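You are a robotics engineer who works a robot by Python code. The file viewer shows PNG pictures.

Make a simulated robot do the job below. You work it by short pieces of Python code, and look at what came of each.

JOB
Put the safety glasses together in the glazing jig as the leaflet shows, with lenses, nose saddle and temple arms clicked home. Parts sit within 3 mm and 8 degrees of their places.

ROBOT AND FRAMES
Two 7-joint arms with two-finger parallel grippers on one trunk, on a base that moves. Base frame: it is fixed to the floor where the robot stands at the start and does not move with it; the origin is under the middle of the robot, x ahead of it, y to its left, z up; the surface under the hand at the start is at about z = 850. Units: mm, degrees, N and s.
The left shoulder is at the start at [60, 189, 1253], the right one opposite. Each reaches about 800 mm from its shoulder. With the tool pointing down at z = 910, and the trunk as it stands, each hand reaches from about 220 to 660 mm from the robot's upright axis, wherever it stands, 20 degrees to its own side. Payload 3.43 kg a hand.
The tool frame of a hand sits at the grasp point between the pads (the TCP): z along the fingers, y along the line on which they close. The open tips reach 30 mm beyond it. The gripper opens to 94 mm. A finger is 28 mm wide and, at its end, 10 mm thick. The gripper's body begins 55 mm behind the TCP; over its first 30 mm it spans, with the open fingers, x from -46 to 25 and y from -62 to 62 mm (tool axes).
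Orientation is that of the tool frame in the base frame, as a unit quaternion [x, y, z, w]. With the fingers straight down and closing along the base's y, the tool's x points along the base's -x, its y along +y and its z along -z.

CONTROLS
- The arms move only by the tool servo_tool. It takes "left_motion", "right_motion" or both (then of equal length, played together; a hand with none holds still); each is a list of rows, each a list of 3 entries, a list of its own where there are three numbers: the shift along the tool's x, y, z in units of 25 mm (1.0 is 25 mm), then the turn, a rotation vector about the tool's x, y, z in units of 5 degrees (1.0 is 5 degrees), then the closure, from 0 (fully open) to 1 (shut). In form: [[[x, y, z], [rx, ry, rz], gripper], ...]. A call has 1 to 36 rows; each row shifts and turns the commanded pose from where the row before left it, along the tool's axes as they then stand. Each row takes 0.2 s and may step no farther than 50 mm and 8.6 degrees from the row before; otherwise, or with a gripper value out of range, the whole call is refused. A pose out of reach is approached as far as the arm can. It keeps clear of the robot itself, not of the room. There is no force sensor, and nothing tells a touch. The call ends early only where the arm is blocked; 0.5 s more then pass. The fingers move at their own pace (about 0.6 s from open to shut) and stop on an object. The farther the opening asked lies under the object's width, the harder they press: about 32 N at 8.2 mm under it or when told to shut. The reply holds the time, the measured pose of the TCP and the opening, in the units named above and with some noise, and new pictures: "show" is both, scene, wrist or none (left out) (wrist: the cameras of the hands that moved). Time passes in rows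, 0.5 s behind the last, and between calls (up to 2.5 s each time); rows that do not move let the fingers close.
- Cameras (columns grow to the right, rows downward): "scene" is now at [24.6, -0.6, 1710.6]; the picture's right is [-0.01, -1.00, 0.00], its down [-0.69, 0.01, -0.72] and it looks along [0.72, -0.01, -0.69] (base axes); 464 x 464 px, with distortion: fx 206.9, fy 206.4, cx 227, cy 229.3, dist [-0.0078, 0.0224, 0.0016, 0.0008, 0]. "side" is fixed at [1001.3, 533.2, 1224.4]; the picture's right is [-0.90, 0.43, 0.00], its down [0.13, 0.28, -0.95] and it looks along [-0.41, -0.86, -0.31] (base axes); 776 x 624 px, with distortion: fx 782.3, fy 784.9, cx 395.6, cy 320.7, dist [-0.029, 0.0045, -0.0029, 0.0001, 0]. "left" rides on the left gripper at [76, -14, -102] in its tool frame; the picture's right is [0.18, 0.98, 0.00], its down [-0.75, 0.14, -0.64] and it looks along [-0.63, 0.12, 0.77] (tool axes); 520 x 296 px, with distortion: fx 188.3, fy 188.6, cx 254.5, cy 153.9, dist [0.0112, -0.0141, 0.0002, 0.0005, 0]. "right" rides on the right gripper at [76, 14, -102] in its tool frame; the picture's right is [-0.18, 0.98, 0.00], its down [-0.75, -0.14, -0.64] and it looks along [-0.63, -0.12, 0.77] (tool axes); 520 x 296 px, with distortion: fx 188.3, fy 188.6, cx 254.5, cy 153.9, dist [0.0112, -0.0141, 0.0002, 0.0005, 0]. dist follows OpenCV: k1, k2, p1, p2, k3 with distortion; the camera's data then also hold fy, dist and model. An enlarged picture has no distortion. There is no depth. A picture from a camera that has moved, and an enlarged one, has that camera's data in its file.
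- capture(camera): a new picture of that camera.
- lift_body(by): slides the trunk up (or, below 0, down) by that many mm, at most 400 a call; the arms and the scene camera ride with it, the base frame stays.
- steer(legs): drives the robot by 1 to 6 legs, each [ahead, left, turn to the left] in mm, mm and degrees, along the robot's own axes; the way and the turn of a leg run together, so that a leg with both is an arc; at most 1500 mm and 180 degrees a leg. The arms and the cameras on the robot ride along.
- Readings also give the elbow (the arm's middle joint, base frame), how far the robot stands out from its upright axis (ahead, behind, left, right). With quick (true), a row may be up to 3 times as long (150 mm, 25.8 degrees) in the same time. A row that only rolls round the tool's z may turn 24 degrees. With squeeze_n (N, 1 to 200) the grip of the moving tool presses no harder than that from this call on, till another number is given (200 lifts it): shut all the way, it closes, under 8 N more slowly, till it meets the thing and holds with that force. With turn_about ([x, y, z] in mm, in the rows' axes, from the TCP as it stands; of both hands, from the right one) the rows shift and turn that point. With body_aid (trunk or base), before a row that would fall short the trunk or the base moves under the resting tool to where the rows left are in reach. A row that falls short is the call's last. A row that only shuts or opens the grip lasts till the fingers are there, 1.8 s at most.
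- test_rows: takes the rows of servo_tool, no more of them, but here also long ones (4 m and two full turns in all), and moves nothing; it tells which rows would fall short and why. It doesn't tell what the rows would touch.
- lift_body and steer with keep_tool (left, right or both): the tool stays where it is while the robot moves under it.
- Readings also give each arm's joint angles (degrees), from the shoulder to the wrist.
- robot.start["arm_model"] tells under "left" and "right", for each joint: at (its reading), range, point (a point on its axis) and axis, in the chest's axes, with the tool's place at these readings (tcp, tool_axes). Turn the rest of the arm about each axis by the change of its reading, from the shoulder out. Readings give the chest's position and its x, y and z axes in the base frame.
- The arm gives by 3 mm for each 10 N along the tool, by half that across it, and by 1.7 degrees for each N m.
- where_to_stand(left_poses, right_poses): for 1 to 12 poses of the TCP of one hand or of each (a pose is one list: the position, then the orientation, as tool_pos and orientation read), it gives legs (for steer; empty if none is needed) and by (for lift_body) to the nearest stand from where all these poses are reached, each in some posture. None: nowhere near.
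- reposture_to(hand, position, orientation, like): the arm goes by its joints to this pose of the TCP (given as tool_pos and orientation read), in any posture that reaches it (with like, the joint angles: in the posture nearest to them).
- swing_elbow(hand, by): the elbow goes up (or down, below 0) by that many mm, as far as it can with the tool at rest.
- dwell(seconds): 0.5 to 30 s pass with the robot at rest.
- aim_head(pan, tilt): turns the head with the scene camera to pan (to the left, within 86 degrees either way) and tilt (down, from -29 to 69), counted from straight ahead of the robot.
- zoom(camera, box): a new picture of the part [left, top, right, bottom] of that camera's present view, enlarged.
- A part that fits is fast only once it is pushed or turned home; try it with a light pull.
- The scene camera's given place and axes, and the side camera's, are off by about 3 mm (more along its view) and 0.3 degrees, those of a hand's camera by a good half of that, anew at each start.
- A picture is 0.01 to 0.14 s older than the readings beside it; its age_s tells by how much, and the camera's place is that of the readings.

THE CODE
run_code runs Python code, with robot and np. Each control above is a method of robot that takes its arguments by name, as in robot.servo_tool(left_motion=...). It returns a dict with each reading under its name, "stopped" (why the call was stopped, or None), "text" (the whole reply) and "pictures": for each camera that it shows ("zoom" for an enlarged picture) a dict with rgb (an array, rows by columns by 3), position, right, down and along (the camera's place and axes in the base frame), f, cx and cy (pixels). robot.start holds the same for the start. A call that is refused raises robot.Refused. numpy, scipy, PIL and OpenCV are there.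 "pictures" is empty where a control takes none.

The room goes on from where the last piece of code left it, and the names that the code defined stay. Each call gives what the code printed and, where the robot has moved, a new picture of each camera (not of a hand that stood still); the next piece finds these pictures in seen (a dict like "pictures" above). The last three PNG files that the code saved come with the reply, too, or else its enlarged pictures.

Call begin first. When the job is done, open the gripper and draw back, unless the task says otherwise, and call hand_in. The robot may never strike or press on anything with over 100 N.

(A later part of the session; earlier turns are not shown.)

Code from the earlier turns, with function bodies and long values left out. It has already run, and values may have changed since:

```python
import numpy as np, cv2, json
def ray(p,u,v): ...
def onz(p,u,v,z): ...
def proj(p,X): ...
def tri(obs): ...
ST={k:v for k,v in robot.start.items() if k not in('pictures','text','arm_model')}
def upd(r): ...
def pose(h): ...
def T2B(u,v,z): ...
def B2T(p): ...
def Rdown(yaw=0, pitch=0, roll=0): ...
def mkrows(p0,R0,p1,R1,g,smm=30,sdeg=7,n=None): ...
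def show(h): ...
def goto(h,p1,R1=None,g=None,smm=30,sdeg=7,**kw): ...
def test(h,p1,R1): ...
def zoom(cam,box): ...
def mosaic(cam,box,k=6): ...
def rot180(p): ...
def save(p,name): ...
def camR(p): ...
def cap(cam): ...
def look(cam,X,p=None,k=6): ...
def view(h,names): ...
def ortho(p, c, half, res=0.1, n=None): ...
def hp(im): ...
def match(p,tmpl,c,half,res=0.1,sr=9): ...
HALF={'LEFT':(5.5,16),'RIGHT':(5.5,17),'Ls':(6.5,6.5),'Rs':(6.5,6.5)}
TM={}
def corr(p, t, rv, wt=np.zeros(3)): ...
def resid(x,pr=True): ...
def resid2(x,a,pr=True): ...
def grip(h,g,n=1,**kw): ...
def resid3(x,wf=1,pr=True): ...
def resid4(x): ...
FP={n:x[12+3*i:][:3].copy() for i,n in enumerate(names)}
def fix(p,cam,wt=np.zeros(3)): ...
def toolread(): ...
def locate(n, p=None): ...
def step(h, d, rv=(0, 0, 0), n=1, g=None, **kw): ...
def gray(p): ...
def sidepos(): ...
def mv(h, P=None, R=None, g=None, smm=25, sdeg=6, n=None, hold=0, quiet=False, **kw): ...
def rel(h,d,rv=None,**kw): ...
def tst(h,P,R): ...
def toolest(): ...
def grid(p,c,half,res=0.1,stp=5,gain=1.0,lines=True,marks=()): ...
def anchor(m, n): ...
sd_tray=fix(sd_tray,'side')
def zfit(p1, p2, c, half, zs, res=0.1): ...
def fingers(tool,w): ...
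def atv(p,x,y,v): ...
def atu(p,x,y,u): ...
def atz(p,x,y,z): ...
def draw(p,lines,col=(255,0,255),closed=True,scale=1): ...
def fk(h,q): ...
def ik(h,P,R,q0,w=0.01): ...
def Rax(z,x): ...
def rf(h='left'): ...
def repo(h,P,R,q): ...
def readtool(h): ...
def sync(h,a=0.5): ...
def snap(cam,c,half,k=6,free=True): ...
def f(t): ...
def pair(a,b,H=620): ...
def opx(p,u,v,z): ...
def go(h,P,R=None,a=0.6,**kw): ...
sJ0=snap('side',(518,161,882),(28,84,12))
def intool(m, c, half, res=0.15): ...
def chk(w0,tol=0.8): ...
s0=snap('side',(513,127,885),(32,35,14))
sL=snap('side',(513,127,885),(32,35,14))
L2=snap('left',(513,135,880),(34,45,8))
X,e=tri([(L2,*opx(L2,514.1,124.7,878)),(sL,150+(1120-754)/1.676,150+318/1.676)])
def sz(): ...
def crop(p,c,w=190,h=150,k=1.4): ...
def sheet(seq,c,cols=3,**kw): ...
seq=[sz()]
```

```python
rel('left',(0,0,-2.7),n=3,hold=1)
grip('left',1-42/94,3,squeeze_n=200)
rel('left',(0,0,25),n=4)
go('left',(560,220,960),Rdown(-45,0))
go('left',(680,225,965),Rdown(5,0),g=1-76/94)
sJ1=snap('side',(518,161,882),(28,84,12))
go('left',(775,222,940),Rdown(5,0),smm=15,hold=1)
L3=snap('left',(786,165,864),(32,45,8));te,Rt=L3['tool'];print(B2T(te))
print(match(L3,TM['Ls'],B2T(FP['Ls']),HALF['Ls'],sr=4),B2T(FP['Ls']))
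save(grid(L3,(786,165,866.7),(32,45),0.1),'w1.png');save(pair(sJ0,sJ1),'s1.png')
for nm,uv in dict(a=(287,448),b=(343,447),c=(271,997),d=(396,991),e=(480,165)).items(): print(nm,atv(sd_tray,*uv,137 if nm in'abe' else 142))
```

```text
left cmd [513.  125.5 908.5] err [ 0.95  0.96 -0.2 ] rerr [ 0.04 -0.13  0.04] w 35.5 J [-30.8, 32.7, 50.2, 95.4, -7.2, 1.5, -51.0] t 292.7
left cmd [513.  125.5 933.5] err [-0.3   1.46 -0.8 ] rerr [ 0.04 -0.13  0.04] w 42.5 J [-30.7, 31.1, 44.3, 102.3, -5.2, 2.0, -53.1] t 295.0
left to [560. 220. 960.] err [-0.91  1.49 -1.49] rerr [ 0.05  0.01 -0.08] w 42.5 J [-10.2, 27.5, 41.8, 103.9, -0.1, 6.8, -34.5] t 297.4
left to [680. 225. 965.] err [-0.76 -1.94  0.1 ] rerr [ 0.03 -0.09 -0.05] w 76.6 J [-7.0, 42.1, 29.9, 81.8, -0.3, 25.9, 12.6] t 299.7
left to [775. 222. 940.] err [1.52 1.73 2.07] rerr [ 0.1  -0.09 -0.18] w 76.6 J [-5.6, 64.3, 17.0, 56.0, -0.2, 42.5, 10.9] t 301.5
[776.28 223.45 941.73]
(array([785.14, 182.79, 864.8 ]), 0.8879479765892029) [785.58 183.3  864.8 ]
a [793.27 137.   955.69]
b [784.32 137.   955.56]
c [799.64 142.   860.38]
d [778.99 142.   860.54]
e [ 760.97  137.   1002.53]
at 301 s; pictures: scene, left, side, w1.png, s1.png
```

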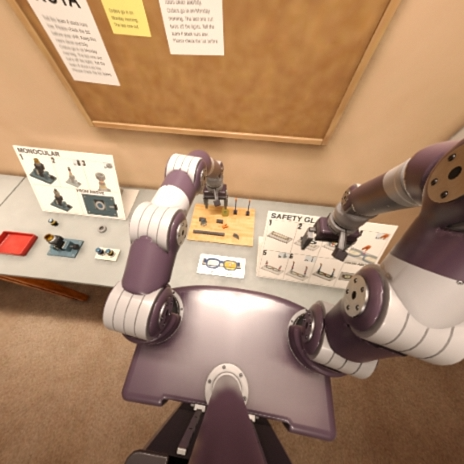

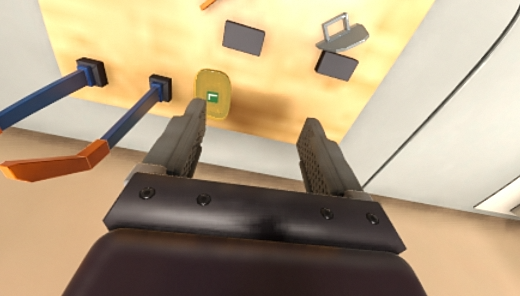

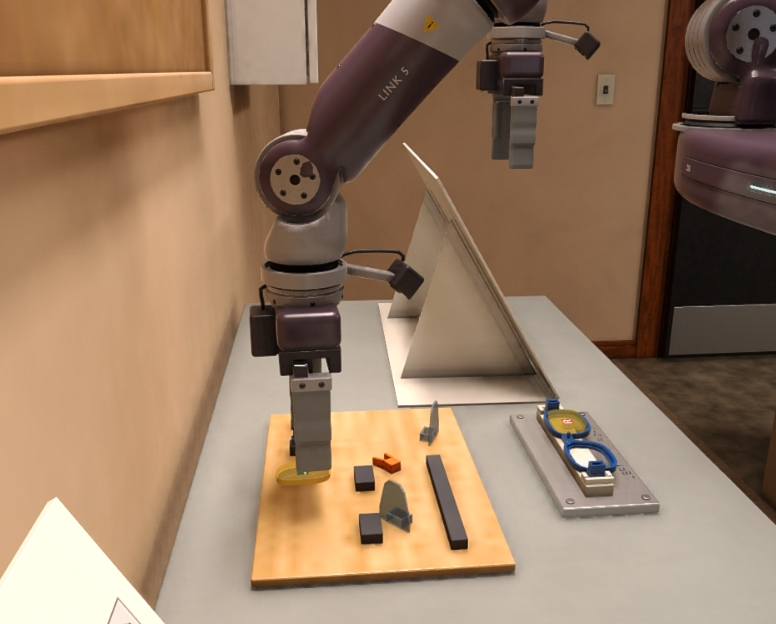

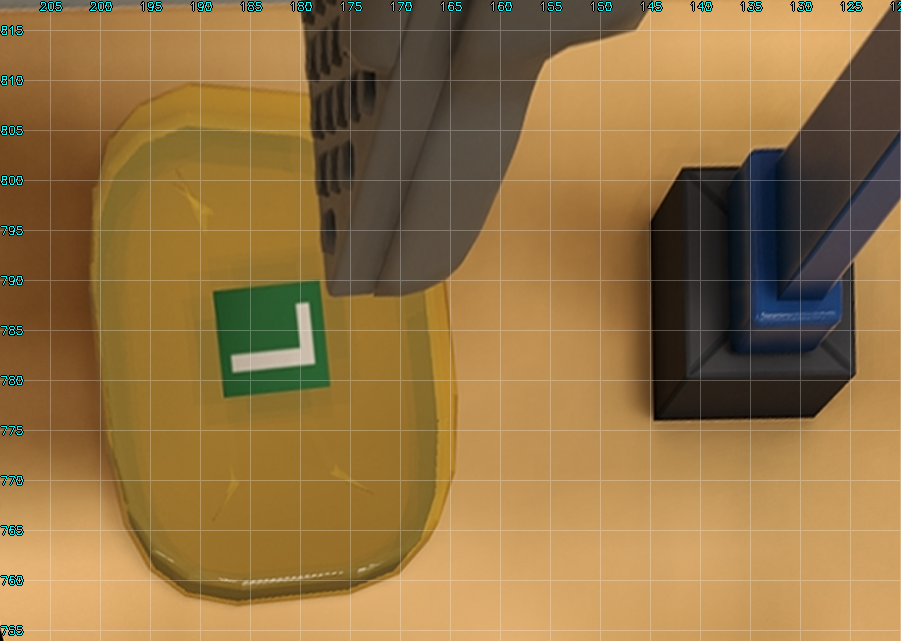

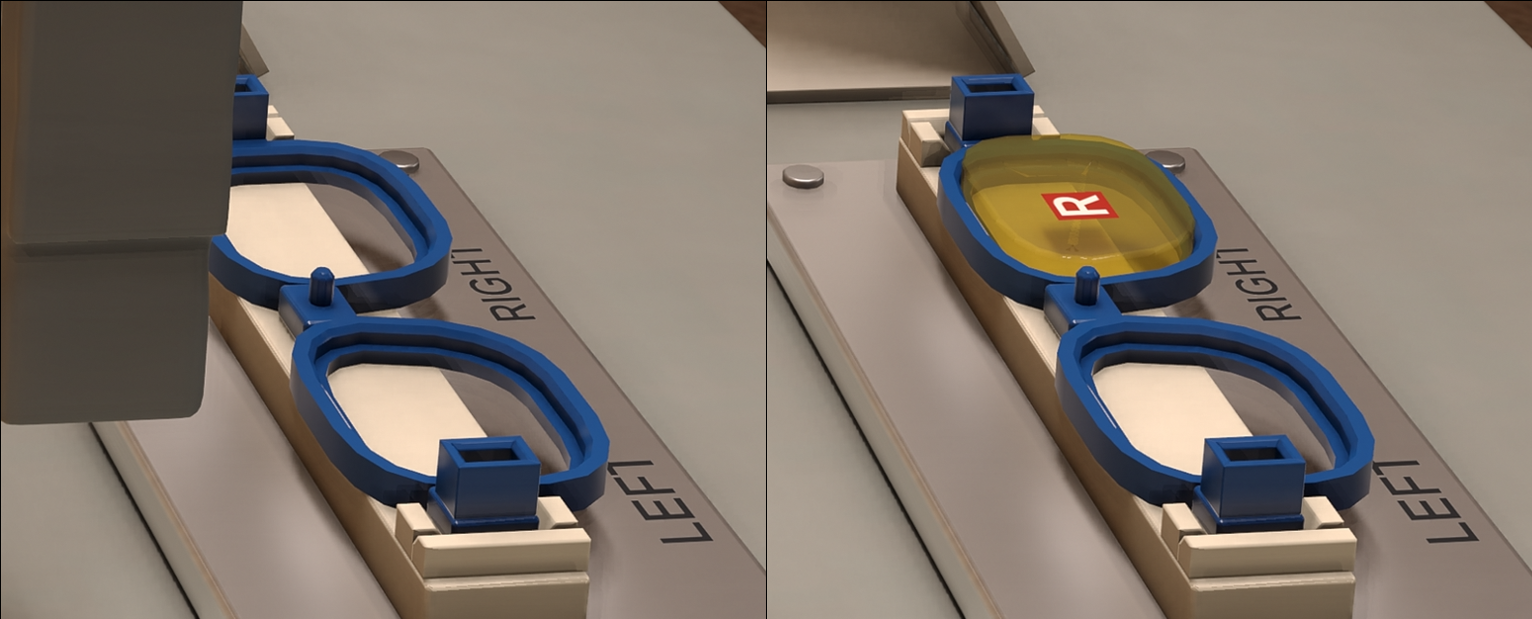

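```python
go('left',(783,201,925),Rdown(5.5,0),smm=8,hold=1,a=0.5)
go('left',(783,201,903),smm=8,hold=1,a=0.4)
L3=snap('left',(786,170,864),(32,45,8));te,Rt=L3['tool'];print(B2T(te))
save(grid(L3,(786,172,866.7),(32,45),0.1,marks=fingers((te,Rt),ST['left_width'])),'w1.png')
z=look('scene',T2B(785,150,960));save(cv2.resize(z['rgb'][100:360,100:360],None,fx=2.5,fy=2.5,interpolation=cv2.INTER_CUBIC),'h1.png')
```

```text
left to [783. 201. 925.] err [1.19 1.32 0.65] rerr [ 0.18 -0.05 -0.18] w 76.6 J [-7.9, 69.7, 14.9, 51.1, -0.3, 44.2, 13.8] t 302.7
left to [783. 201. 903.] err [-0.26 -2.1  -1.64] rerr [0.09 0.04 0.01] w 76.6 J [-8.2, 73.7, 14.3, 48.3, -0.3, 43.5, 14.0] t 303.6
[782.8  199.4  901.75]
at 304 s; pictures: scene, left, side, w1.png, h1.png
```

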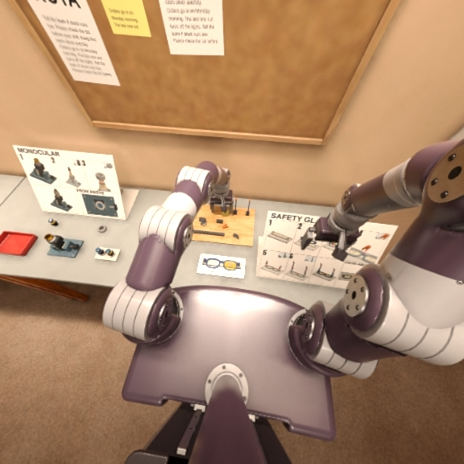

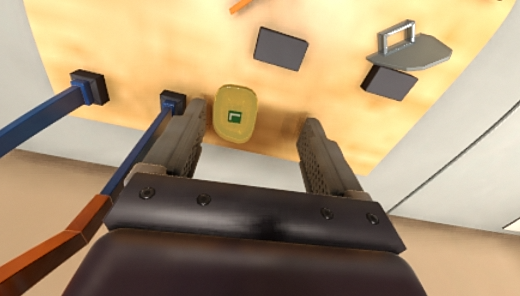

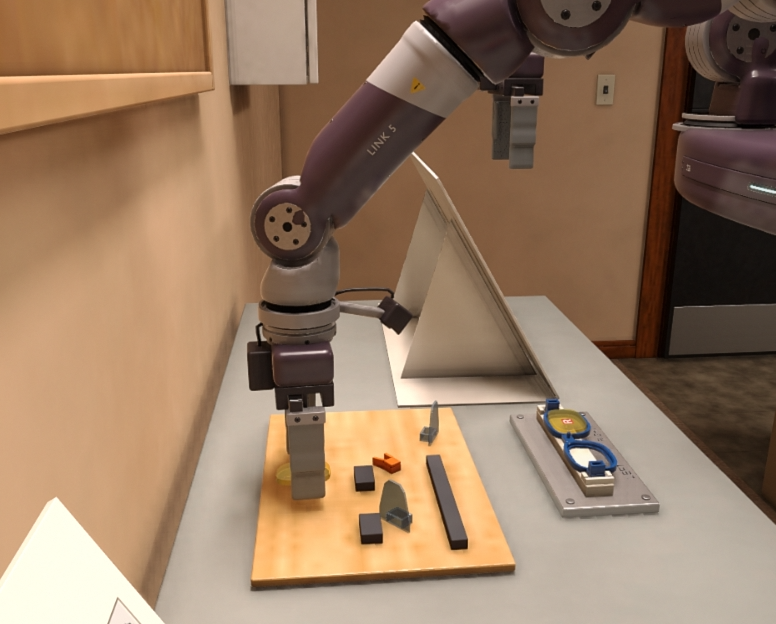

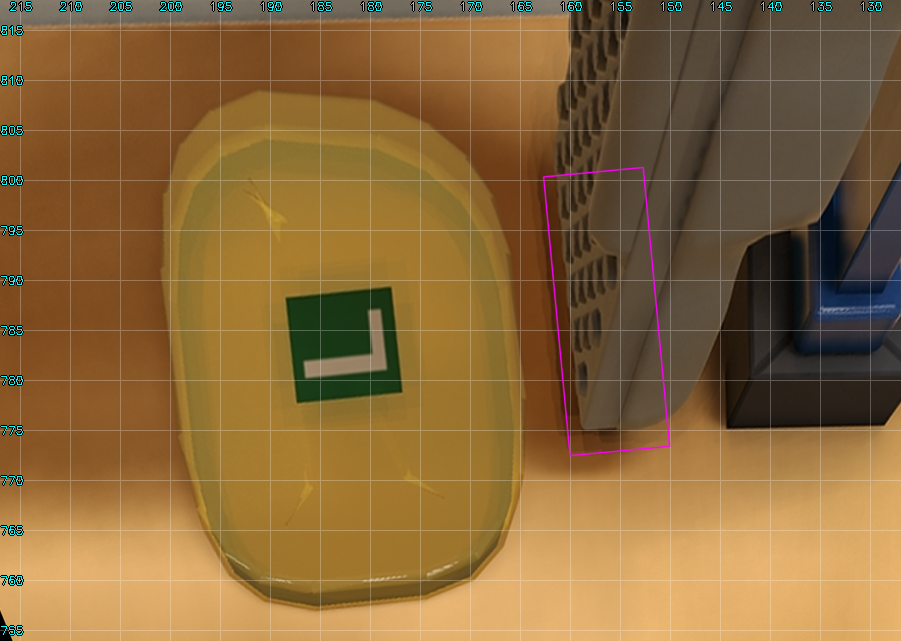

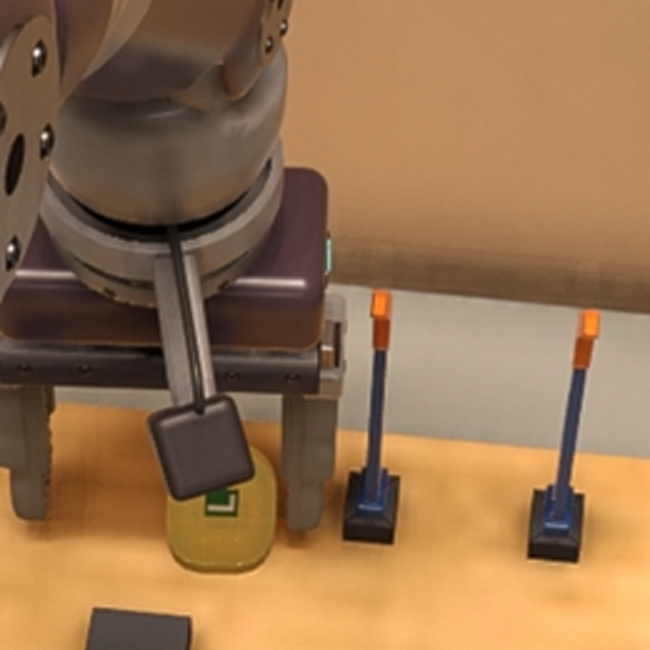

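```python
go('left',(782.8,201,891.3),n=3,hold=1,a=0)
r=grip('left',1.0,1,squeeze_n=4)
for i in range(4):
    upd(robot.dwell(seconds=1.0));print(ST['left_width'])
L3=snap('left',(783,200,864),(32,30,8));te,Rt=L3['tool'];print(B2T(te))
sL=snap('side',(783,200,866),(32,22,8))
save(pair(grid(L3,(783,200,866.7),(31,30),0.1,marks=fingers((te,Rt),ST['left_width'])),sL),'w1.png')
```

```text
left to [782.8 201.  891.3] err [ 0.16  0.29 -0.58] rerr [ 0.05 -0.15 -0.1 ] w 76.6 J [-8.0, 75.5, 14.2, 47.2, -0.3, 43.0, 13.9] t 304.7
35.3
35.3
35.3
35.3
[782.88 200.8  891.  ]
at 312 s; pictures: scene, left, side, w1.png
```

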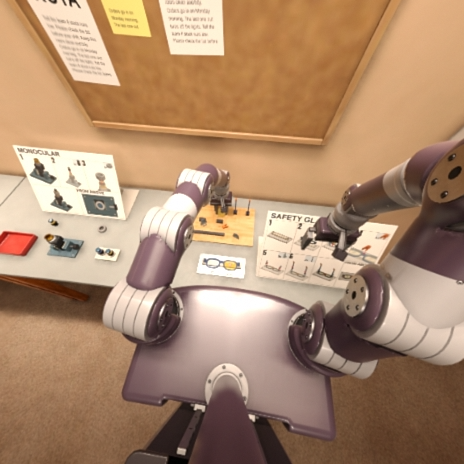

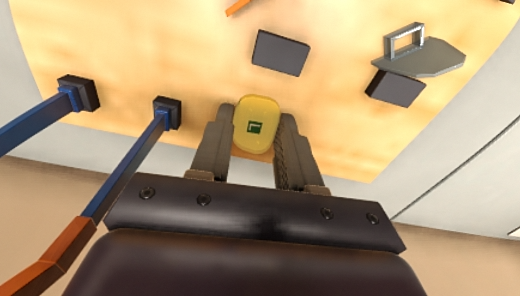

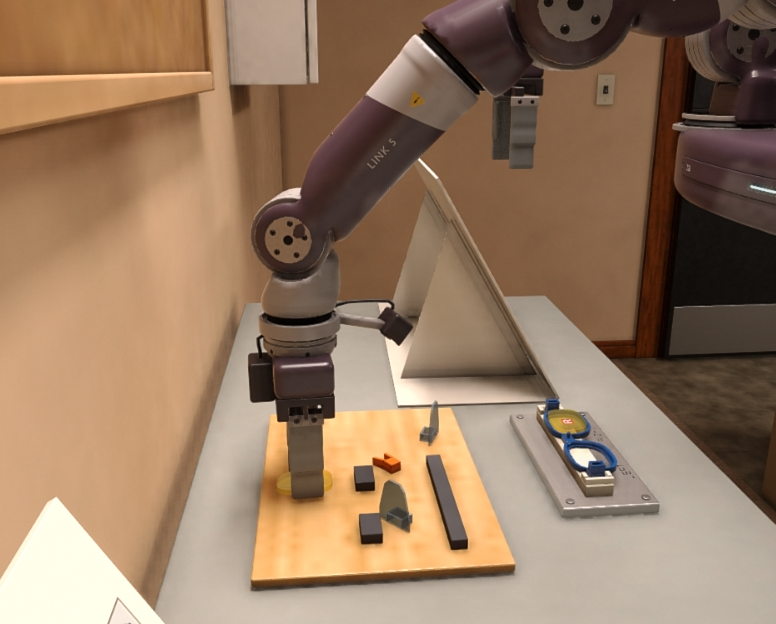

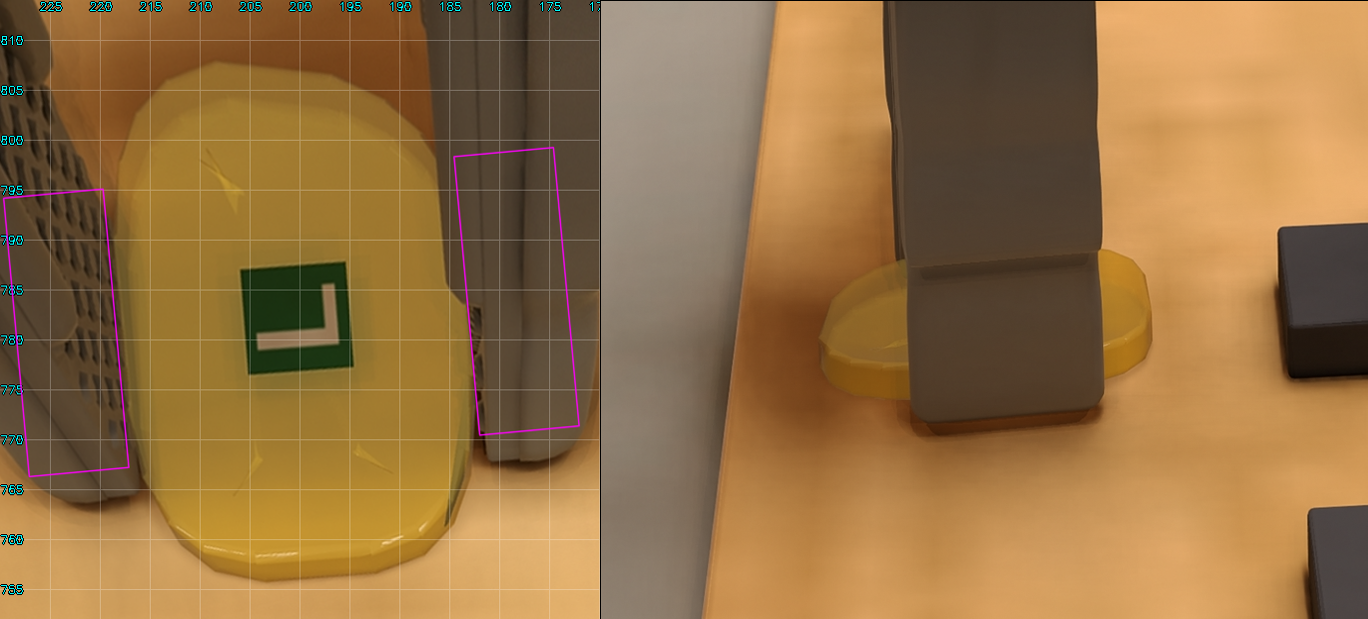

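```python
go('left',(783,215,908),smm=6);chk(35.3)
go('left',(770,335,912),Rdown(-5,0),smm=10);chk(35.3)
go('left',(670,350,912),smm=10);chk(35.3)
go('left',(580,330,914),Rdown(-45,0),smm=10,sdeg=4);chk(35.3)
go('left',(545,300,930),Rdown(-88.2,0),smm=10,sdeg=4);chk(35.3)
go('left',(512,196.5,930),Rdown(-88.2,0),smm=10);chk(35.3)
go('left',(512,196.5,913),Rdown(-88.2,0),smm=5,hold=1,a=0.4);chk(35.3)
L2=snap('left',(512,195,880),(34,48,8));te,Rt=L2['tool'];print(B2T(te))
sL=snap('side',(512,196,885),(32,40,14))
zt=B2T(te)[2]-24.3
save(np.hstack([grid(L2,(512,197,878),(28,40),0.1),grid(L2,(512,197,zt),(28,40),0.1)]),'w1.png');save(sL,'s1.png')
```

```text
left to [783. 215. 908.] err [-0.58 -0.33  1.1 ] rerr [-0.09 -0.   -0.09] w 35.3 J [-6.4, 71.8, 15.0, 49.9, -0.1, 43.2, 12.1] t 313.0
left to [770. 335. 912.] err [-1.66  1.14 -1.37] rerr [-0.11  0.07  0.24] w 35.3 J [7.2, 67.9, 17.9, 54.2, 0.2, 40.1, -11.9] t 316.0
left to [670. 350. 912.] err [ 1.71 -0.3   0.92] rerr [0.   0.13 0.05] w 35.3 J [10.5, 49.4, 32.0, 77.0, 0.2, 21.5, -15.2] t 318.7
left to [580. 330. 914.] err [-0.41 -0.56 -0.2 ] rerr [ 0.07 -0.08 -0.09] w 35.3 J [9.8, 37.2, 42.8, 94.3, 0.0, 5.6, -54.7] t 321.4
left to [545. 300. 930.] err [-0.22 -1.21 -1.19] rerr [ 0.03  0.05 -0.06] w 35.3 J [4.9, 27.8, 50.4, 99.3, -0.4, 2.5, -92.4] t 324.1
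left to [512.  196.5 930. ] err [0.74 0.49 2.2 ] rerr [0.1  0.15 0.06] w 35.3 J [-17.3, 17.5, 63.4, 95.5, -0.3, 3.7, -70.4] t 326.9
left to [512.  196.5 913. ] err [0.01 0.36 0.7 ] rerr [ 0.03  0.12 -0.05] w 35.3 J [-17.4, 19.0, 67.7, 90.2, -0.1, 3.2, -70.4] t 328.2
[512.01 196.78 913.53]
at 328 s; pictures: scene, left, side, w1.png, s1.png
```

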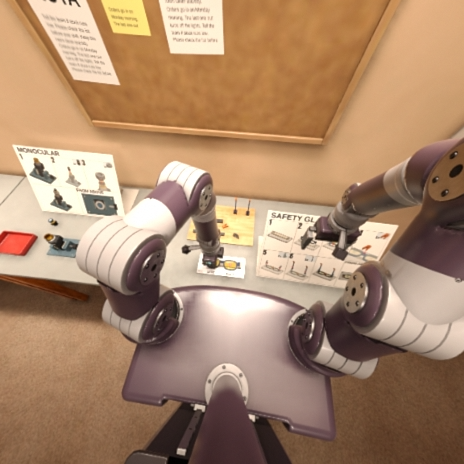

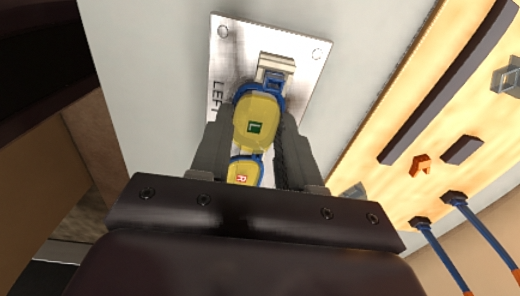

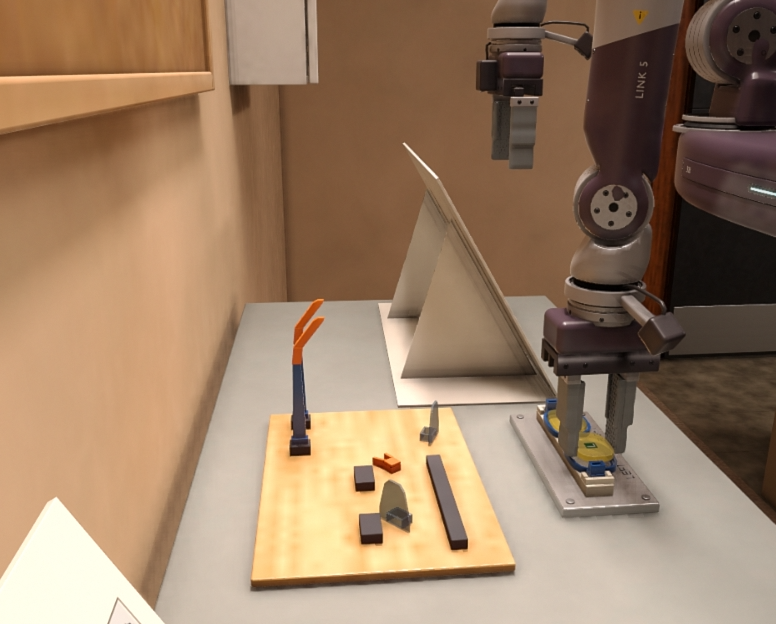

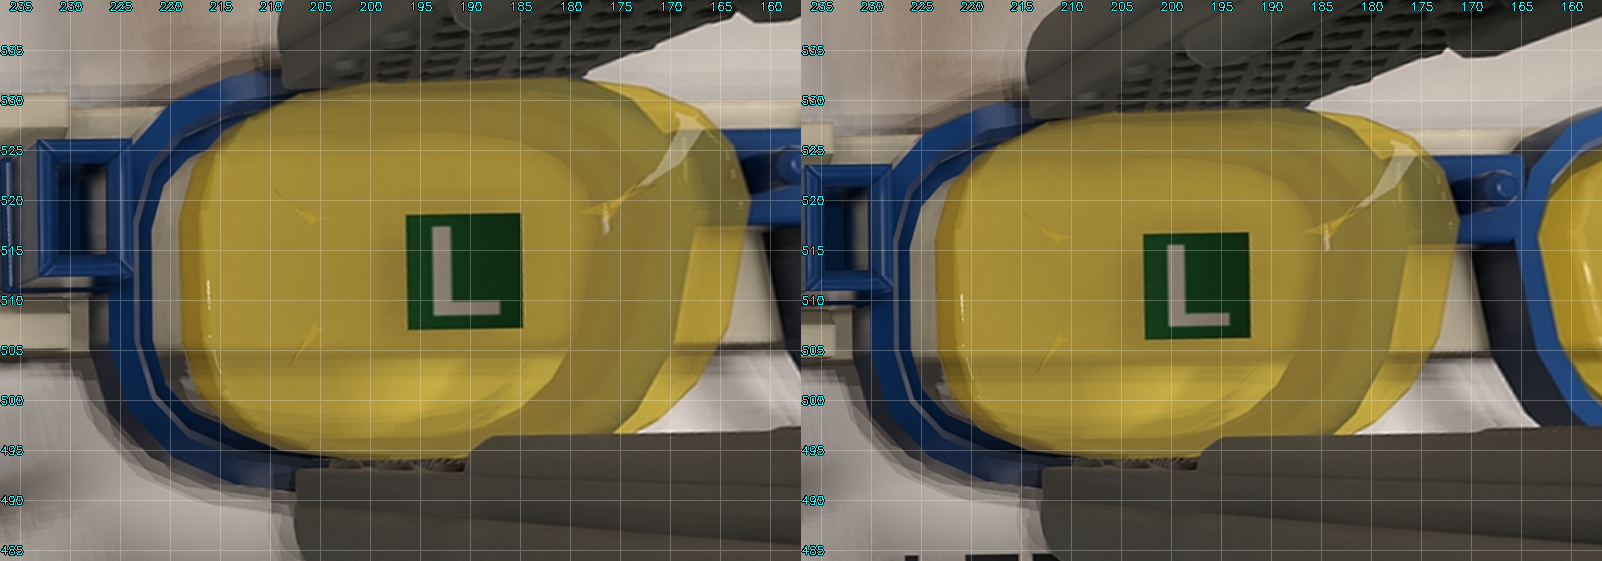

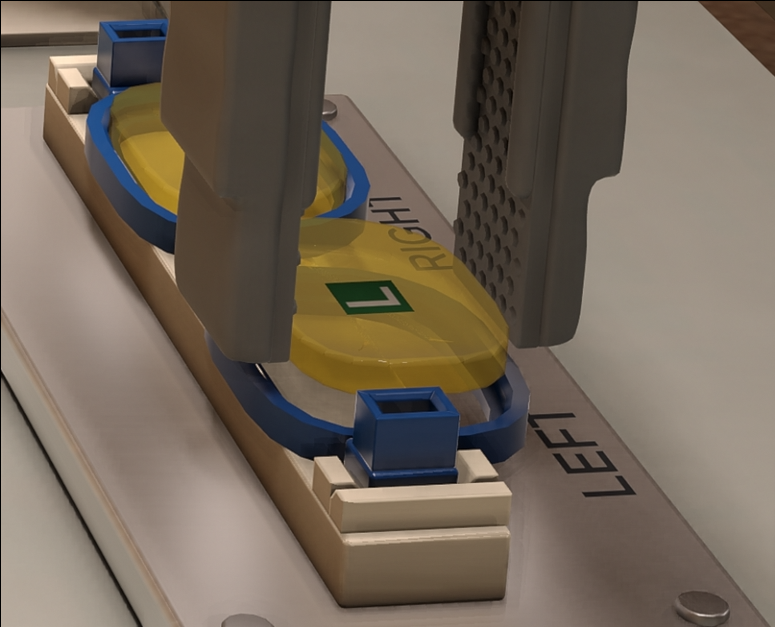

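```python
rel('left',(0,0,-5.0),n=4,hold=1);chk(35.3)
L2=snap('left',(512,195,880),(30,44,6));te,Rt=L2['tool'];print(B2T(te))
sL=snap('side',(512,196,885),(32,40,14))
save(pair(grid(L2,(512,197,878),(26,38),0.08),sL['rgb'][170:540,150:600]),'w1.png')
```

```text
left cmd [512.01 196.64 908.28] err [-0.24 -0.3   1.12] rerr [-0.04  0.11 -0.03] w 35.3 J [-17.4, 16.7, 72.8, 85.9, -0.1, 4.6, -70.4] t 329.4
[512.   196.49 908.89]
at 329 s; pictures: scene, left, side, w1.png
```

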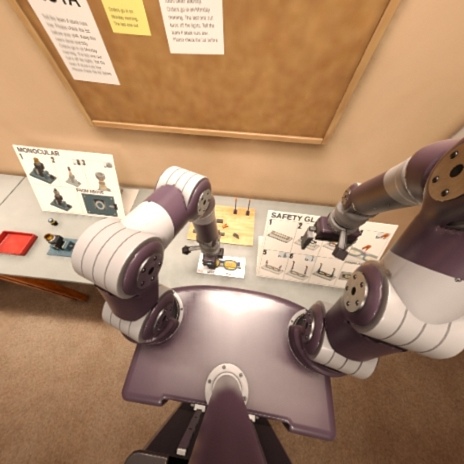

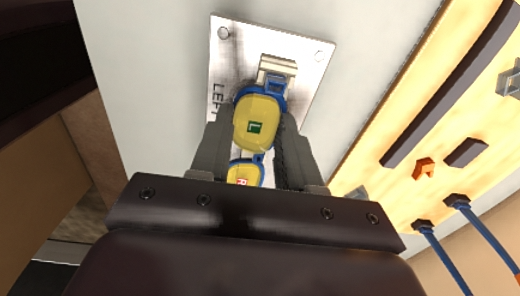

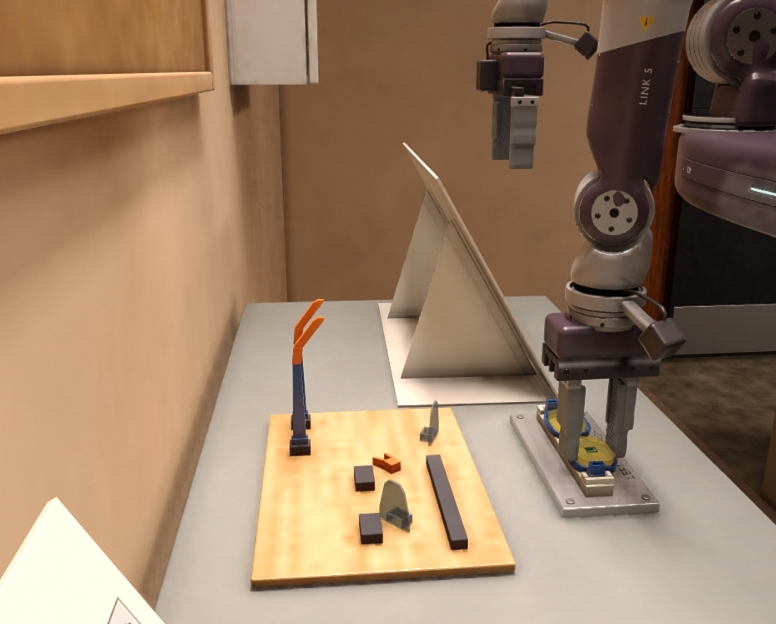

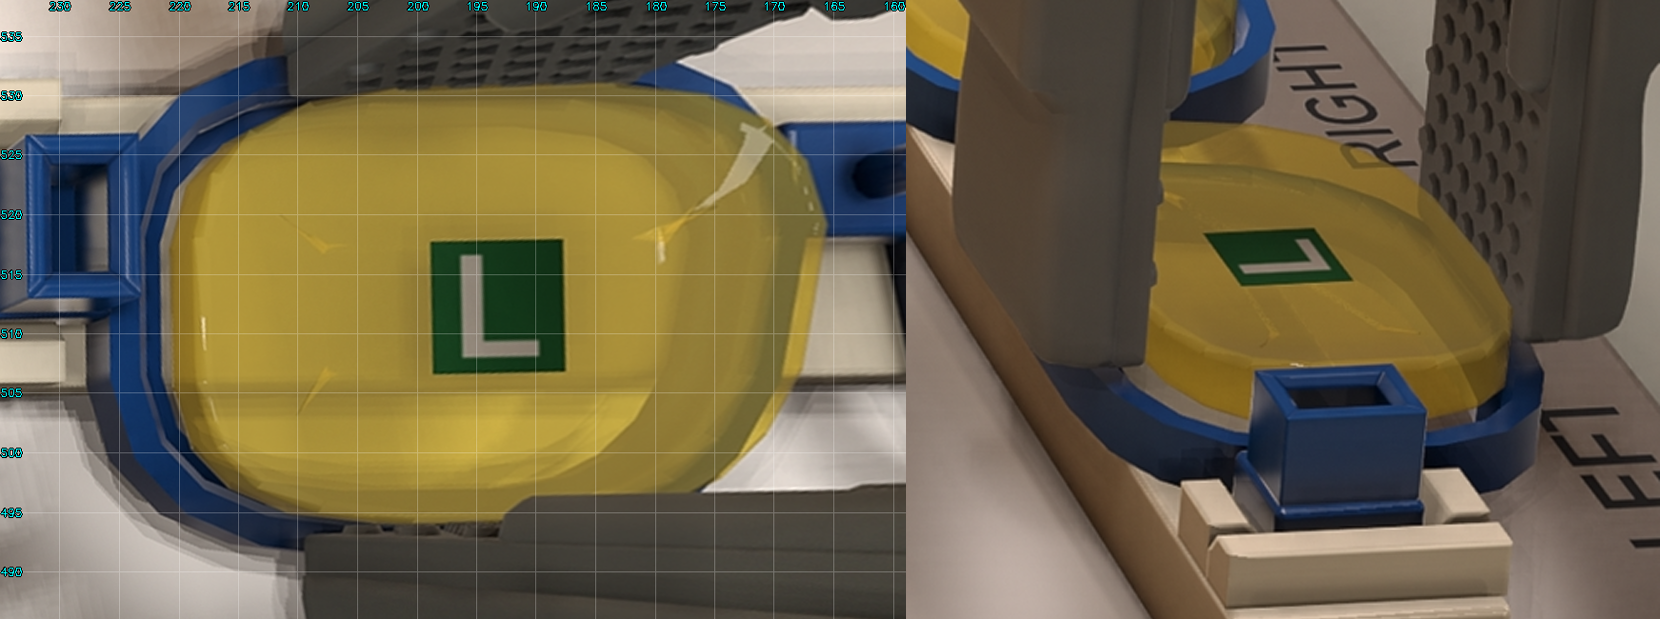

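```python
rel('left',(0.4,0.8,-0.8),n=2,hold=1)
L2=snap('left',(512,195,880),(30,44,6))
g0_=grid(L2,(512,197,878),(26,38),0.1)
save(g0_,'w1.png')
```

```text
left cmd [512.41 197.44 907.48] err [-0.05  0.19  0.32] rerr [ 0.05  0.05 -0.03] w 35.3 J [-17.1, 17.0, 72.8, 85.7, -0.1, 4.5, -70.7] t 330.3
at 330 s; pictures: scene, side, w1.png
```

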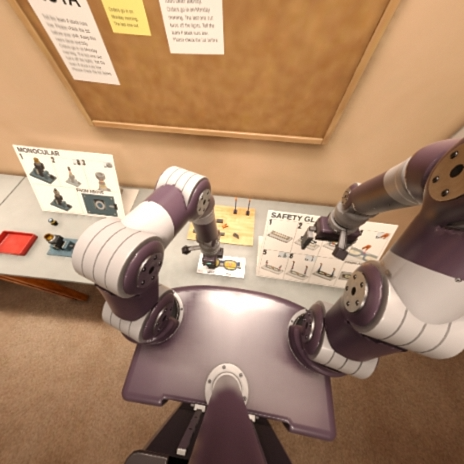

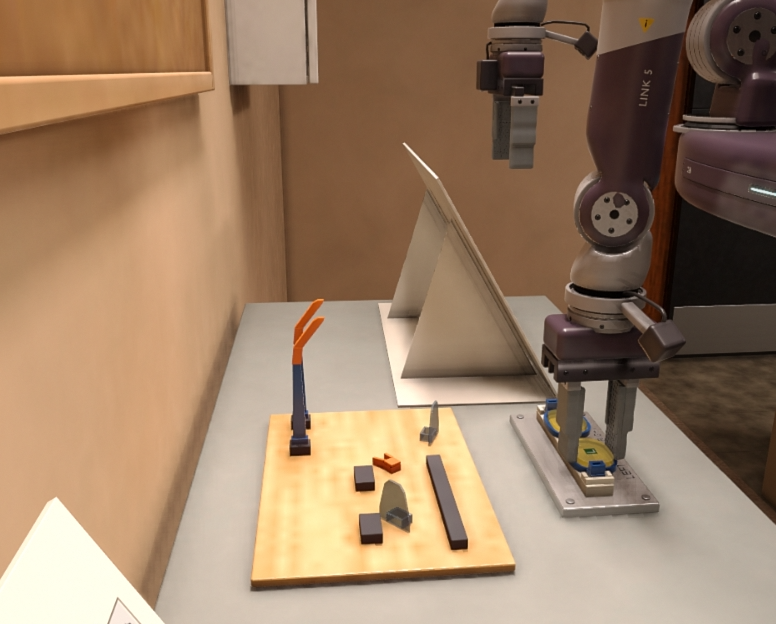

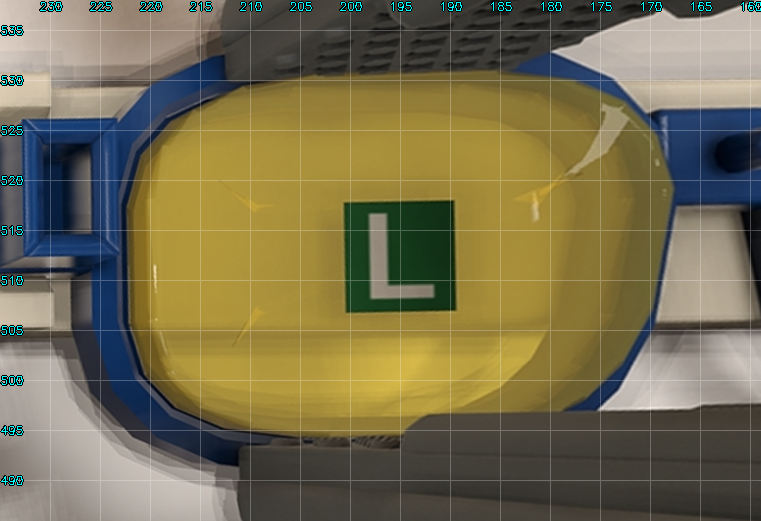

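```python
grip('left',1-39/94,3);grip('left',1-44/94,2,squeeze_n=200)
rel('left',(0,0,14),n=3)
sL=snap('side',(512,196,885),(32,40,14))
L2=snap('left',(512,195,880),(30,44,6))
save(pair(grid(L2,(512,197,878),(26,38),0.08),sL['rgb'][170:540,150:600]),'w1.png')
```

```text
left cmd [512.41 197.44 921.48] err [0.19 1.55 0.52] rerr [ 0.05  0.05 -0.03] w 44.6 J [-17.0, 14.1, 72.0, 88.2, -0.1, 5.7, -70.7] t 332.9
at 333 s; pictures: scene, left, side, w1.png
```

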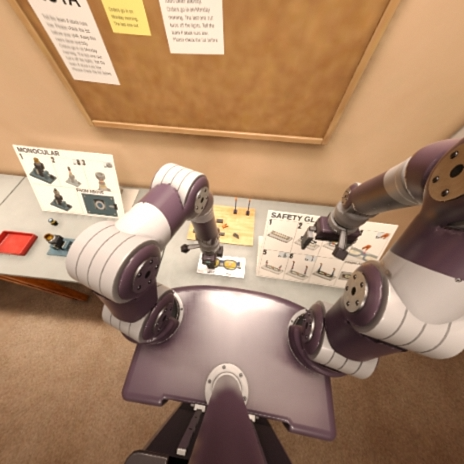

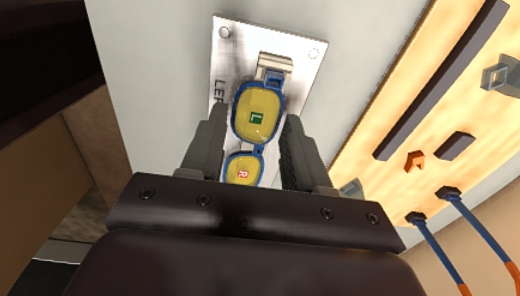

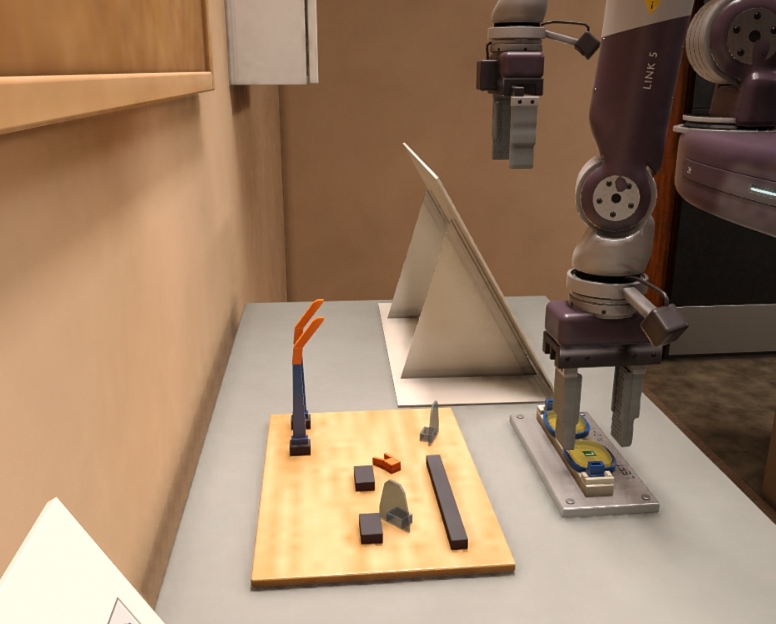

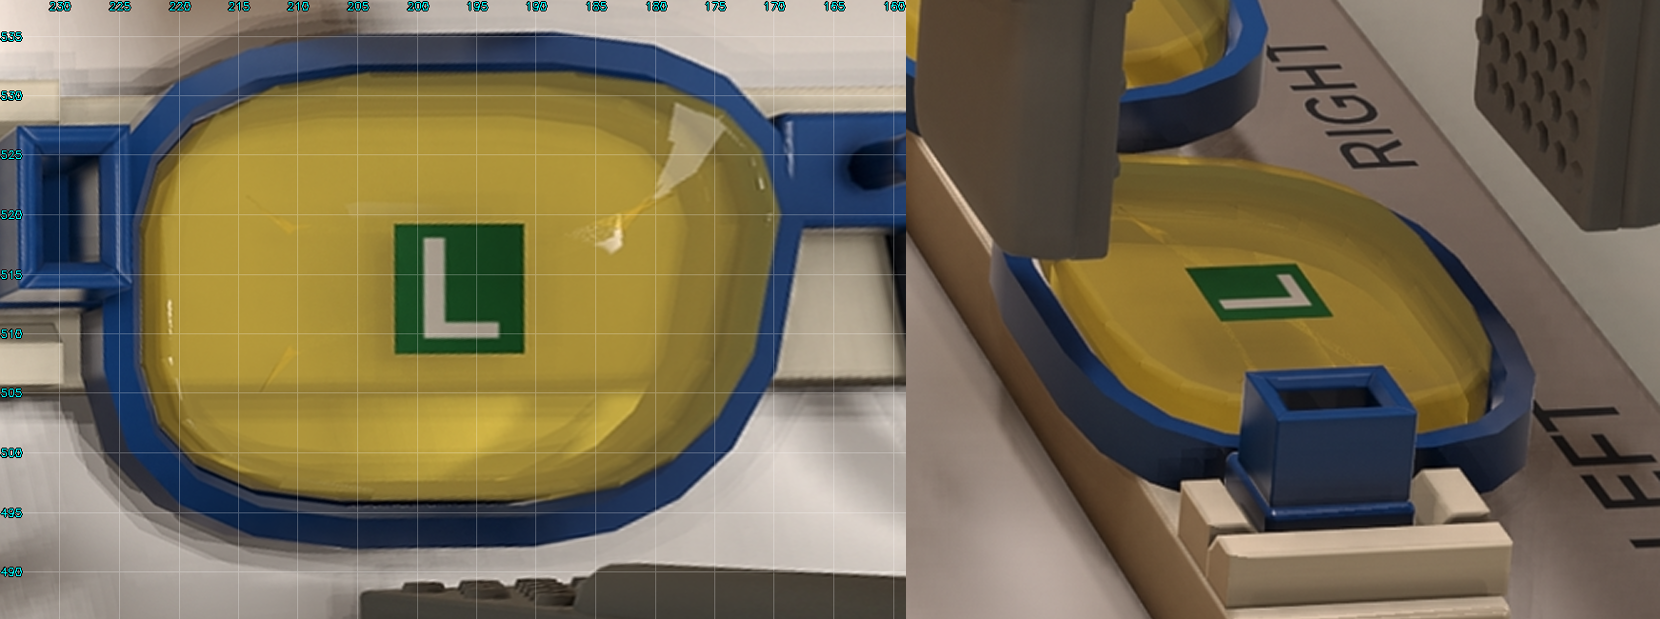

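```python
def sz2(): return fix(zoom('side',[520,400,649,504]),'side')
grip('left',1.0,2)
go('left',(515,196.5,915),n=2,hold=1,a=0.4)
seq=[sz2()]
for z in (911,909,905,901):
    mv('left',(515,196.5,z),n=2,hold=2);seq.append(sz2())
mv('left',(515,196.5,918),n=5)
go('left',(512.8,196.5,918),g=1-44/94,n=1,hold=2,a=0.4)
mv('left',(512.8,196.5,908.7),n=3,hold=1)
grip('left',1.0,1,squeeze_n=4);upd(robot.dwell(seconds=1.0));show('left');a0=sz2()
rel('left',(0,0,2.8),n=3,hold=1);a1=sz2()
save(sheet([seq[0],seq[1],seq[2],seq[4],a0,a1],(513,200,880),cols=3,w=185,h=140,k=1.4),'s1.png')
```

```text
left to [515.  196.5 915. ] err [-0.49  1.47  0.59] rerr [ 0.19 -0.31  0.06] w 0.0 J [-17.3, 15.6, 72.2, 86.8, -2.5, 5.2, -68.1] t 334.5
left cmd [515.  196.5 911. ] err [ 0.39  1.29 -0.6 ] rerr [-0.02 -0.24 -0.06] w 0.0 J [-17.2, 16.5, 72.3, 86.0, -2.6, 4.9, -68.0] t 335.3
left cmd [515.  196.5 909. ] err [0.31 0.94 0.9 ] rerr [-0.02 -0.24 -0.06] w 0.0 J [-17.3, 16.7, 72.3, 85.8, -2.7, 4.9, -67.9] t 336.2
left cmd [515.  196.5 905. ] err [0.9 0.2 4.9] rerr [ 0.01 -0.4  -0.06] w 0.0 J [-17.3, 16.8, 72.3, 85.6, -2.8, 4.9, -67.8] t 337.1
left cmd [515.  196.5 901. ] err [0.9 0.2 8.9] rerr [ 0.17 -0.37 -0.06] w 0.0 J [-17.2, 17.2, 72.1, 85.4, -2.8, 5.1, -67.9] t 338.0
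left cmd [515.  196.5 918. ] err [ 0.42  1.2  -1.3 ] rerr [-0.02 -0.24  0.1 ] w 0.0 J [-17.3, 15.5, 71.8, 87.2, -2.5, 5.2, -68.1] t 339.9
left to [512.8 196.5 918. ] err [0.96 1.17 0.23] rerr [-0.1  -0.18 -0.1 ] w 44.3 J [-17.1, 15.5, 71.3, 88.1, 0.2, 4.7, -71.1] t 340.6
left cmd [512.8 196.5 908.7] err [ 1.61 -0.67 -0.2 ] rerr [-0.01 -0.01 -0.02] w 44.3 J [-17.3, 17.7, 71.7, 86.4, 0.2, 3.9, -70.8] t 341.6
left T [513.93 195.97 908.7 ] z [0.0, 0.0, -1.0] y [1.0, 0.031, 0.0] w 35.2 t 343.6 J [-17.3, 17.7, 71.7, 86.4, 0.0, 4.1, -70.6]
left cmd [512.8 196.5 911.5] err [-0.12  0.82 -1.2 ] rerr [-0.04  0.15 -0.02] w 35.5 J [-17.3, 17.3, 71.6, 86.8, -0.1, 4.3, -70.6] t 344.5
at 345 s; pictures: scene, left, side, s1.png
```

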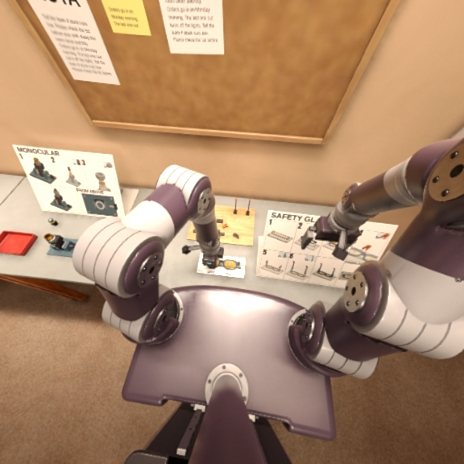

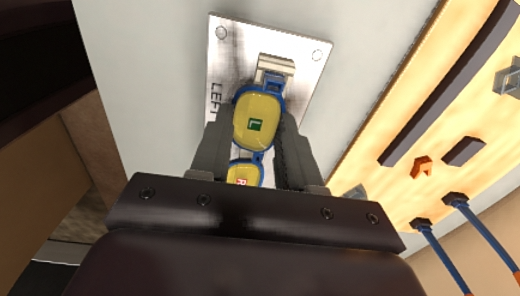

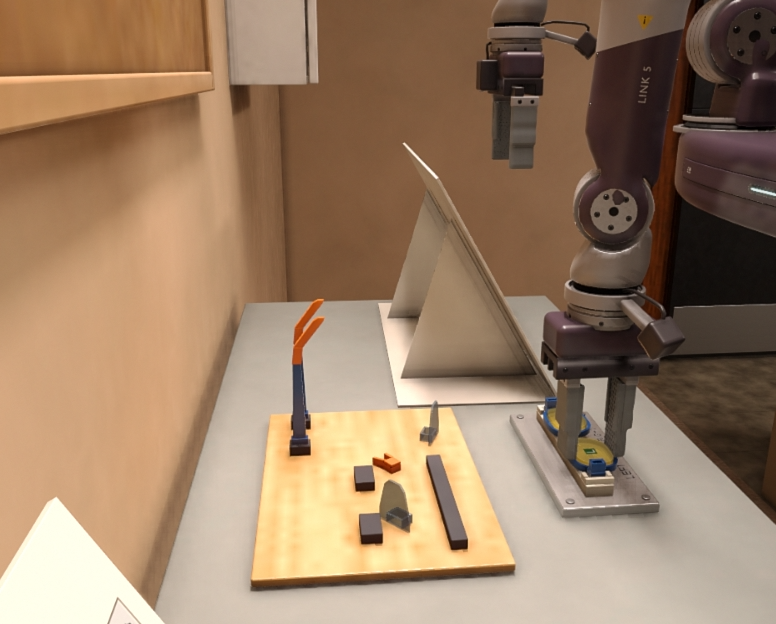

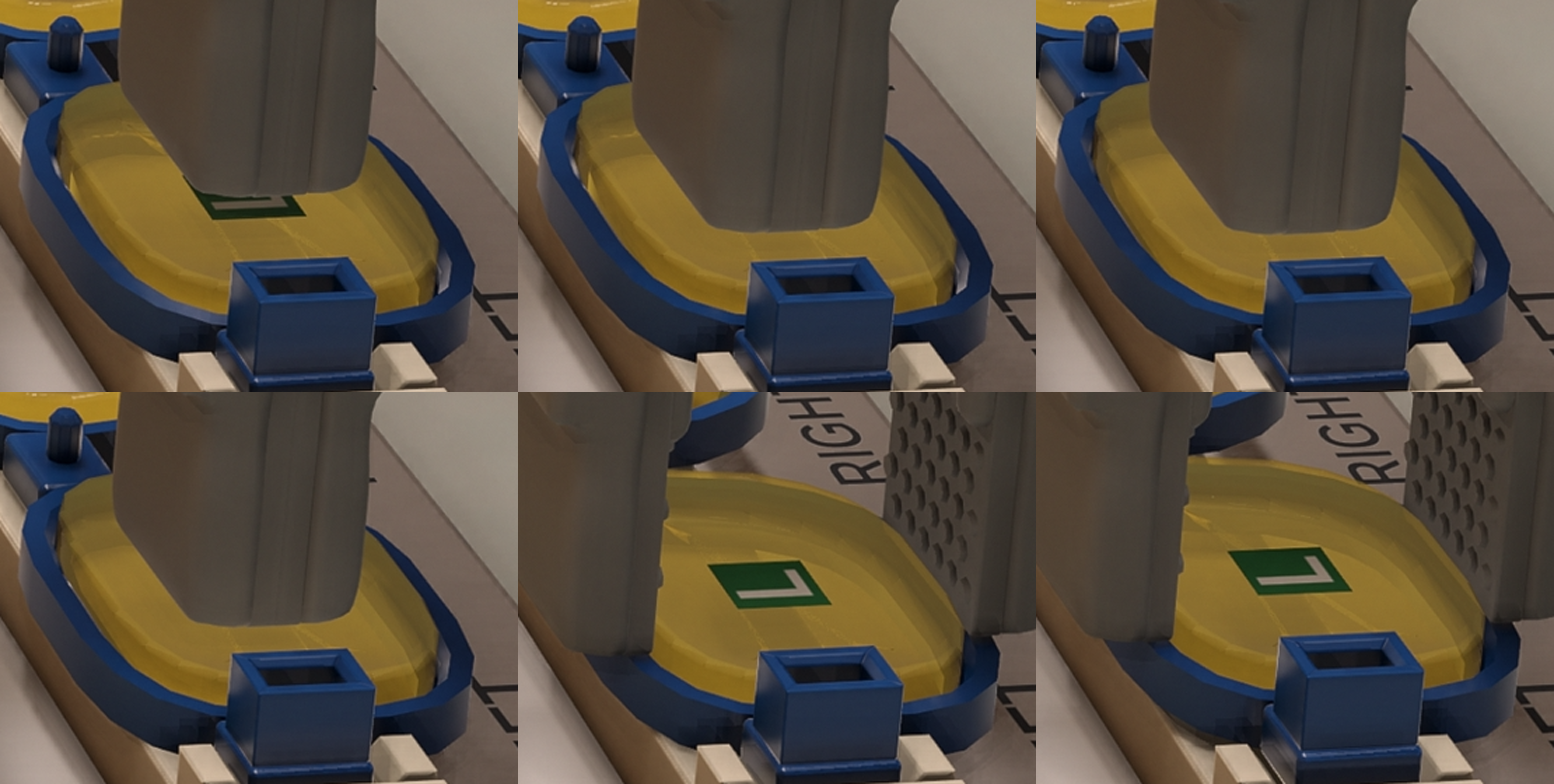

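```python
rel('left',(0,0,-3.0),n=3,hold=1)
grip('left',1-42/94,3,squeeze_n=200)
rel('left',(0,0,25),n=4)
go('left',(560,200,960),Rdown(-45,0))
go('left',(700,190,950),Rdown(0,0),g=0,hold=1)
sJ1=snap('side',(518,161,882),(28,84,12))
N1=snap('left',(703,172,865),(24,26,8));te,Rt=N1['tool'];print(B2T(te))
sN=snap('side',(703,172,865),(22,22,8))
save(np.hstack([grid(N1,(704,172,870),(22,22),0.07),cv2.resize(crop(sN,(703,172,865),w=150,h=150,k=1),(629,629),interpolation=cv2.INTER_CUBIC)]),'w1.png');save(sJ1,'s1.png')
```

```text
left cmd [512.8 196.5 908.5] err [-0.81 -0.18  0.1 ] rerr [-0.04  0.15 -0.02] w 35.5 J [-17.4, 17.7, 71.6, 86.5, -0.2, 4.2, -70.4] t 345.4
left cmd [512.8 196.5 933.5] err [ 0.77 -0.98  0.3 ] rerr [-0.04  0.15 -0.02] w 42.5 J [-17.5, 12.6, 70.0, 90.7, -0.1, 6.7, -70.3] t 347.7
left to [560. 200. 960.] err [-0.31  0.38 -0.44] rerr [-0.12  0.05  0.24] w 42.5 J [-13.9, 14.3, 63.3, 87.1, 0.9, 15.4, -31.4] t 349.7
left to [700. 190. 950.] err [ 1.1  -1.18 -0.45] rerr [-0.1   0.19 -0.15] w 93.8 J [-10.9, 40.8, 45.4, 59.4, 0.2, 34.6, 10.9] t 351.9
[700.93 189.01 949.62]
Traceback (most recent call last):
  File "code78", line 9, in <module>
    save(np.hstack([grid(N1,(704,172,870),(22,22),0.07),cv2.resize(crop(sN,(703,172,865),w=150,h=150,k=1),(629,629),interpolation=cv2.INTER_CUBIC)]),'w1.png');save(sJ1,'s1.png')
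         ~~~~~~~~~^^^^^^^^^^^^^^^^^^^^^^^^^^^^^^^^^^^^^^^^^^^^^^^^^^^^^^^^^^^^^^^^^^^^^^^^^^^^^^^^^^^^^^^^^^^^^^^^^^^^^^^^^^^^^^^^^^^^^^^^^^^^^^^^^^
ValueError: all the input array dimensions except for the concatenation axis must match exactly, but along dimension 0, the array at index 0 has size 630 and the array at index 1 has size 629
at 352 s; pictures: scene, left, side, 1045_zoom.png, 1047_zoom.png, 1048_zoom.png
```

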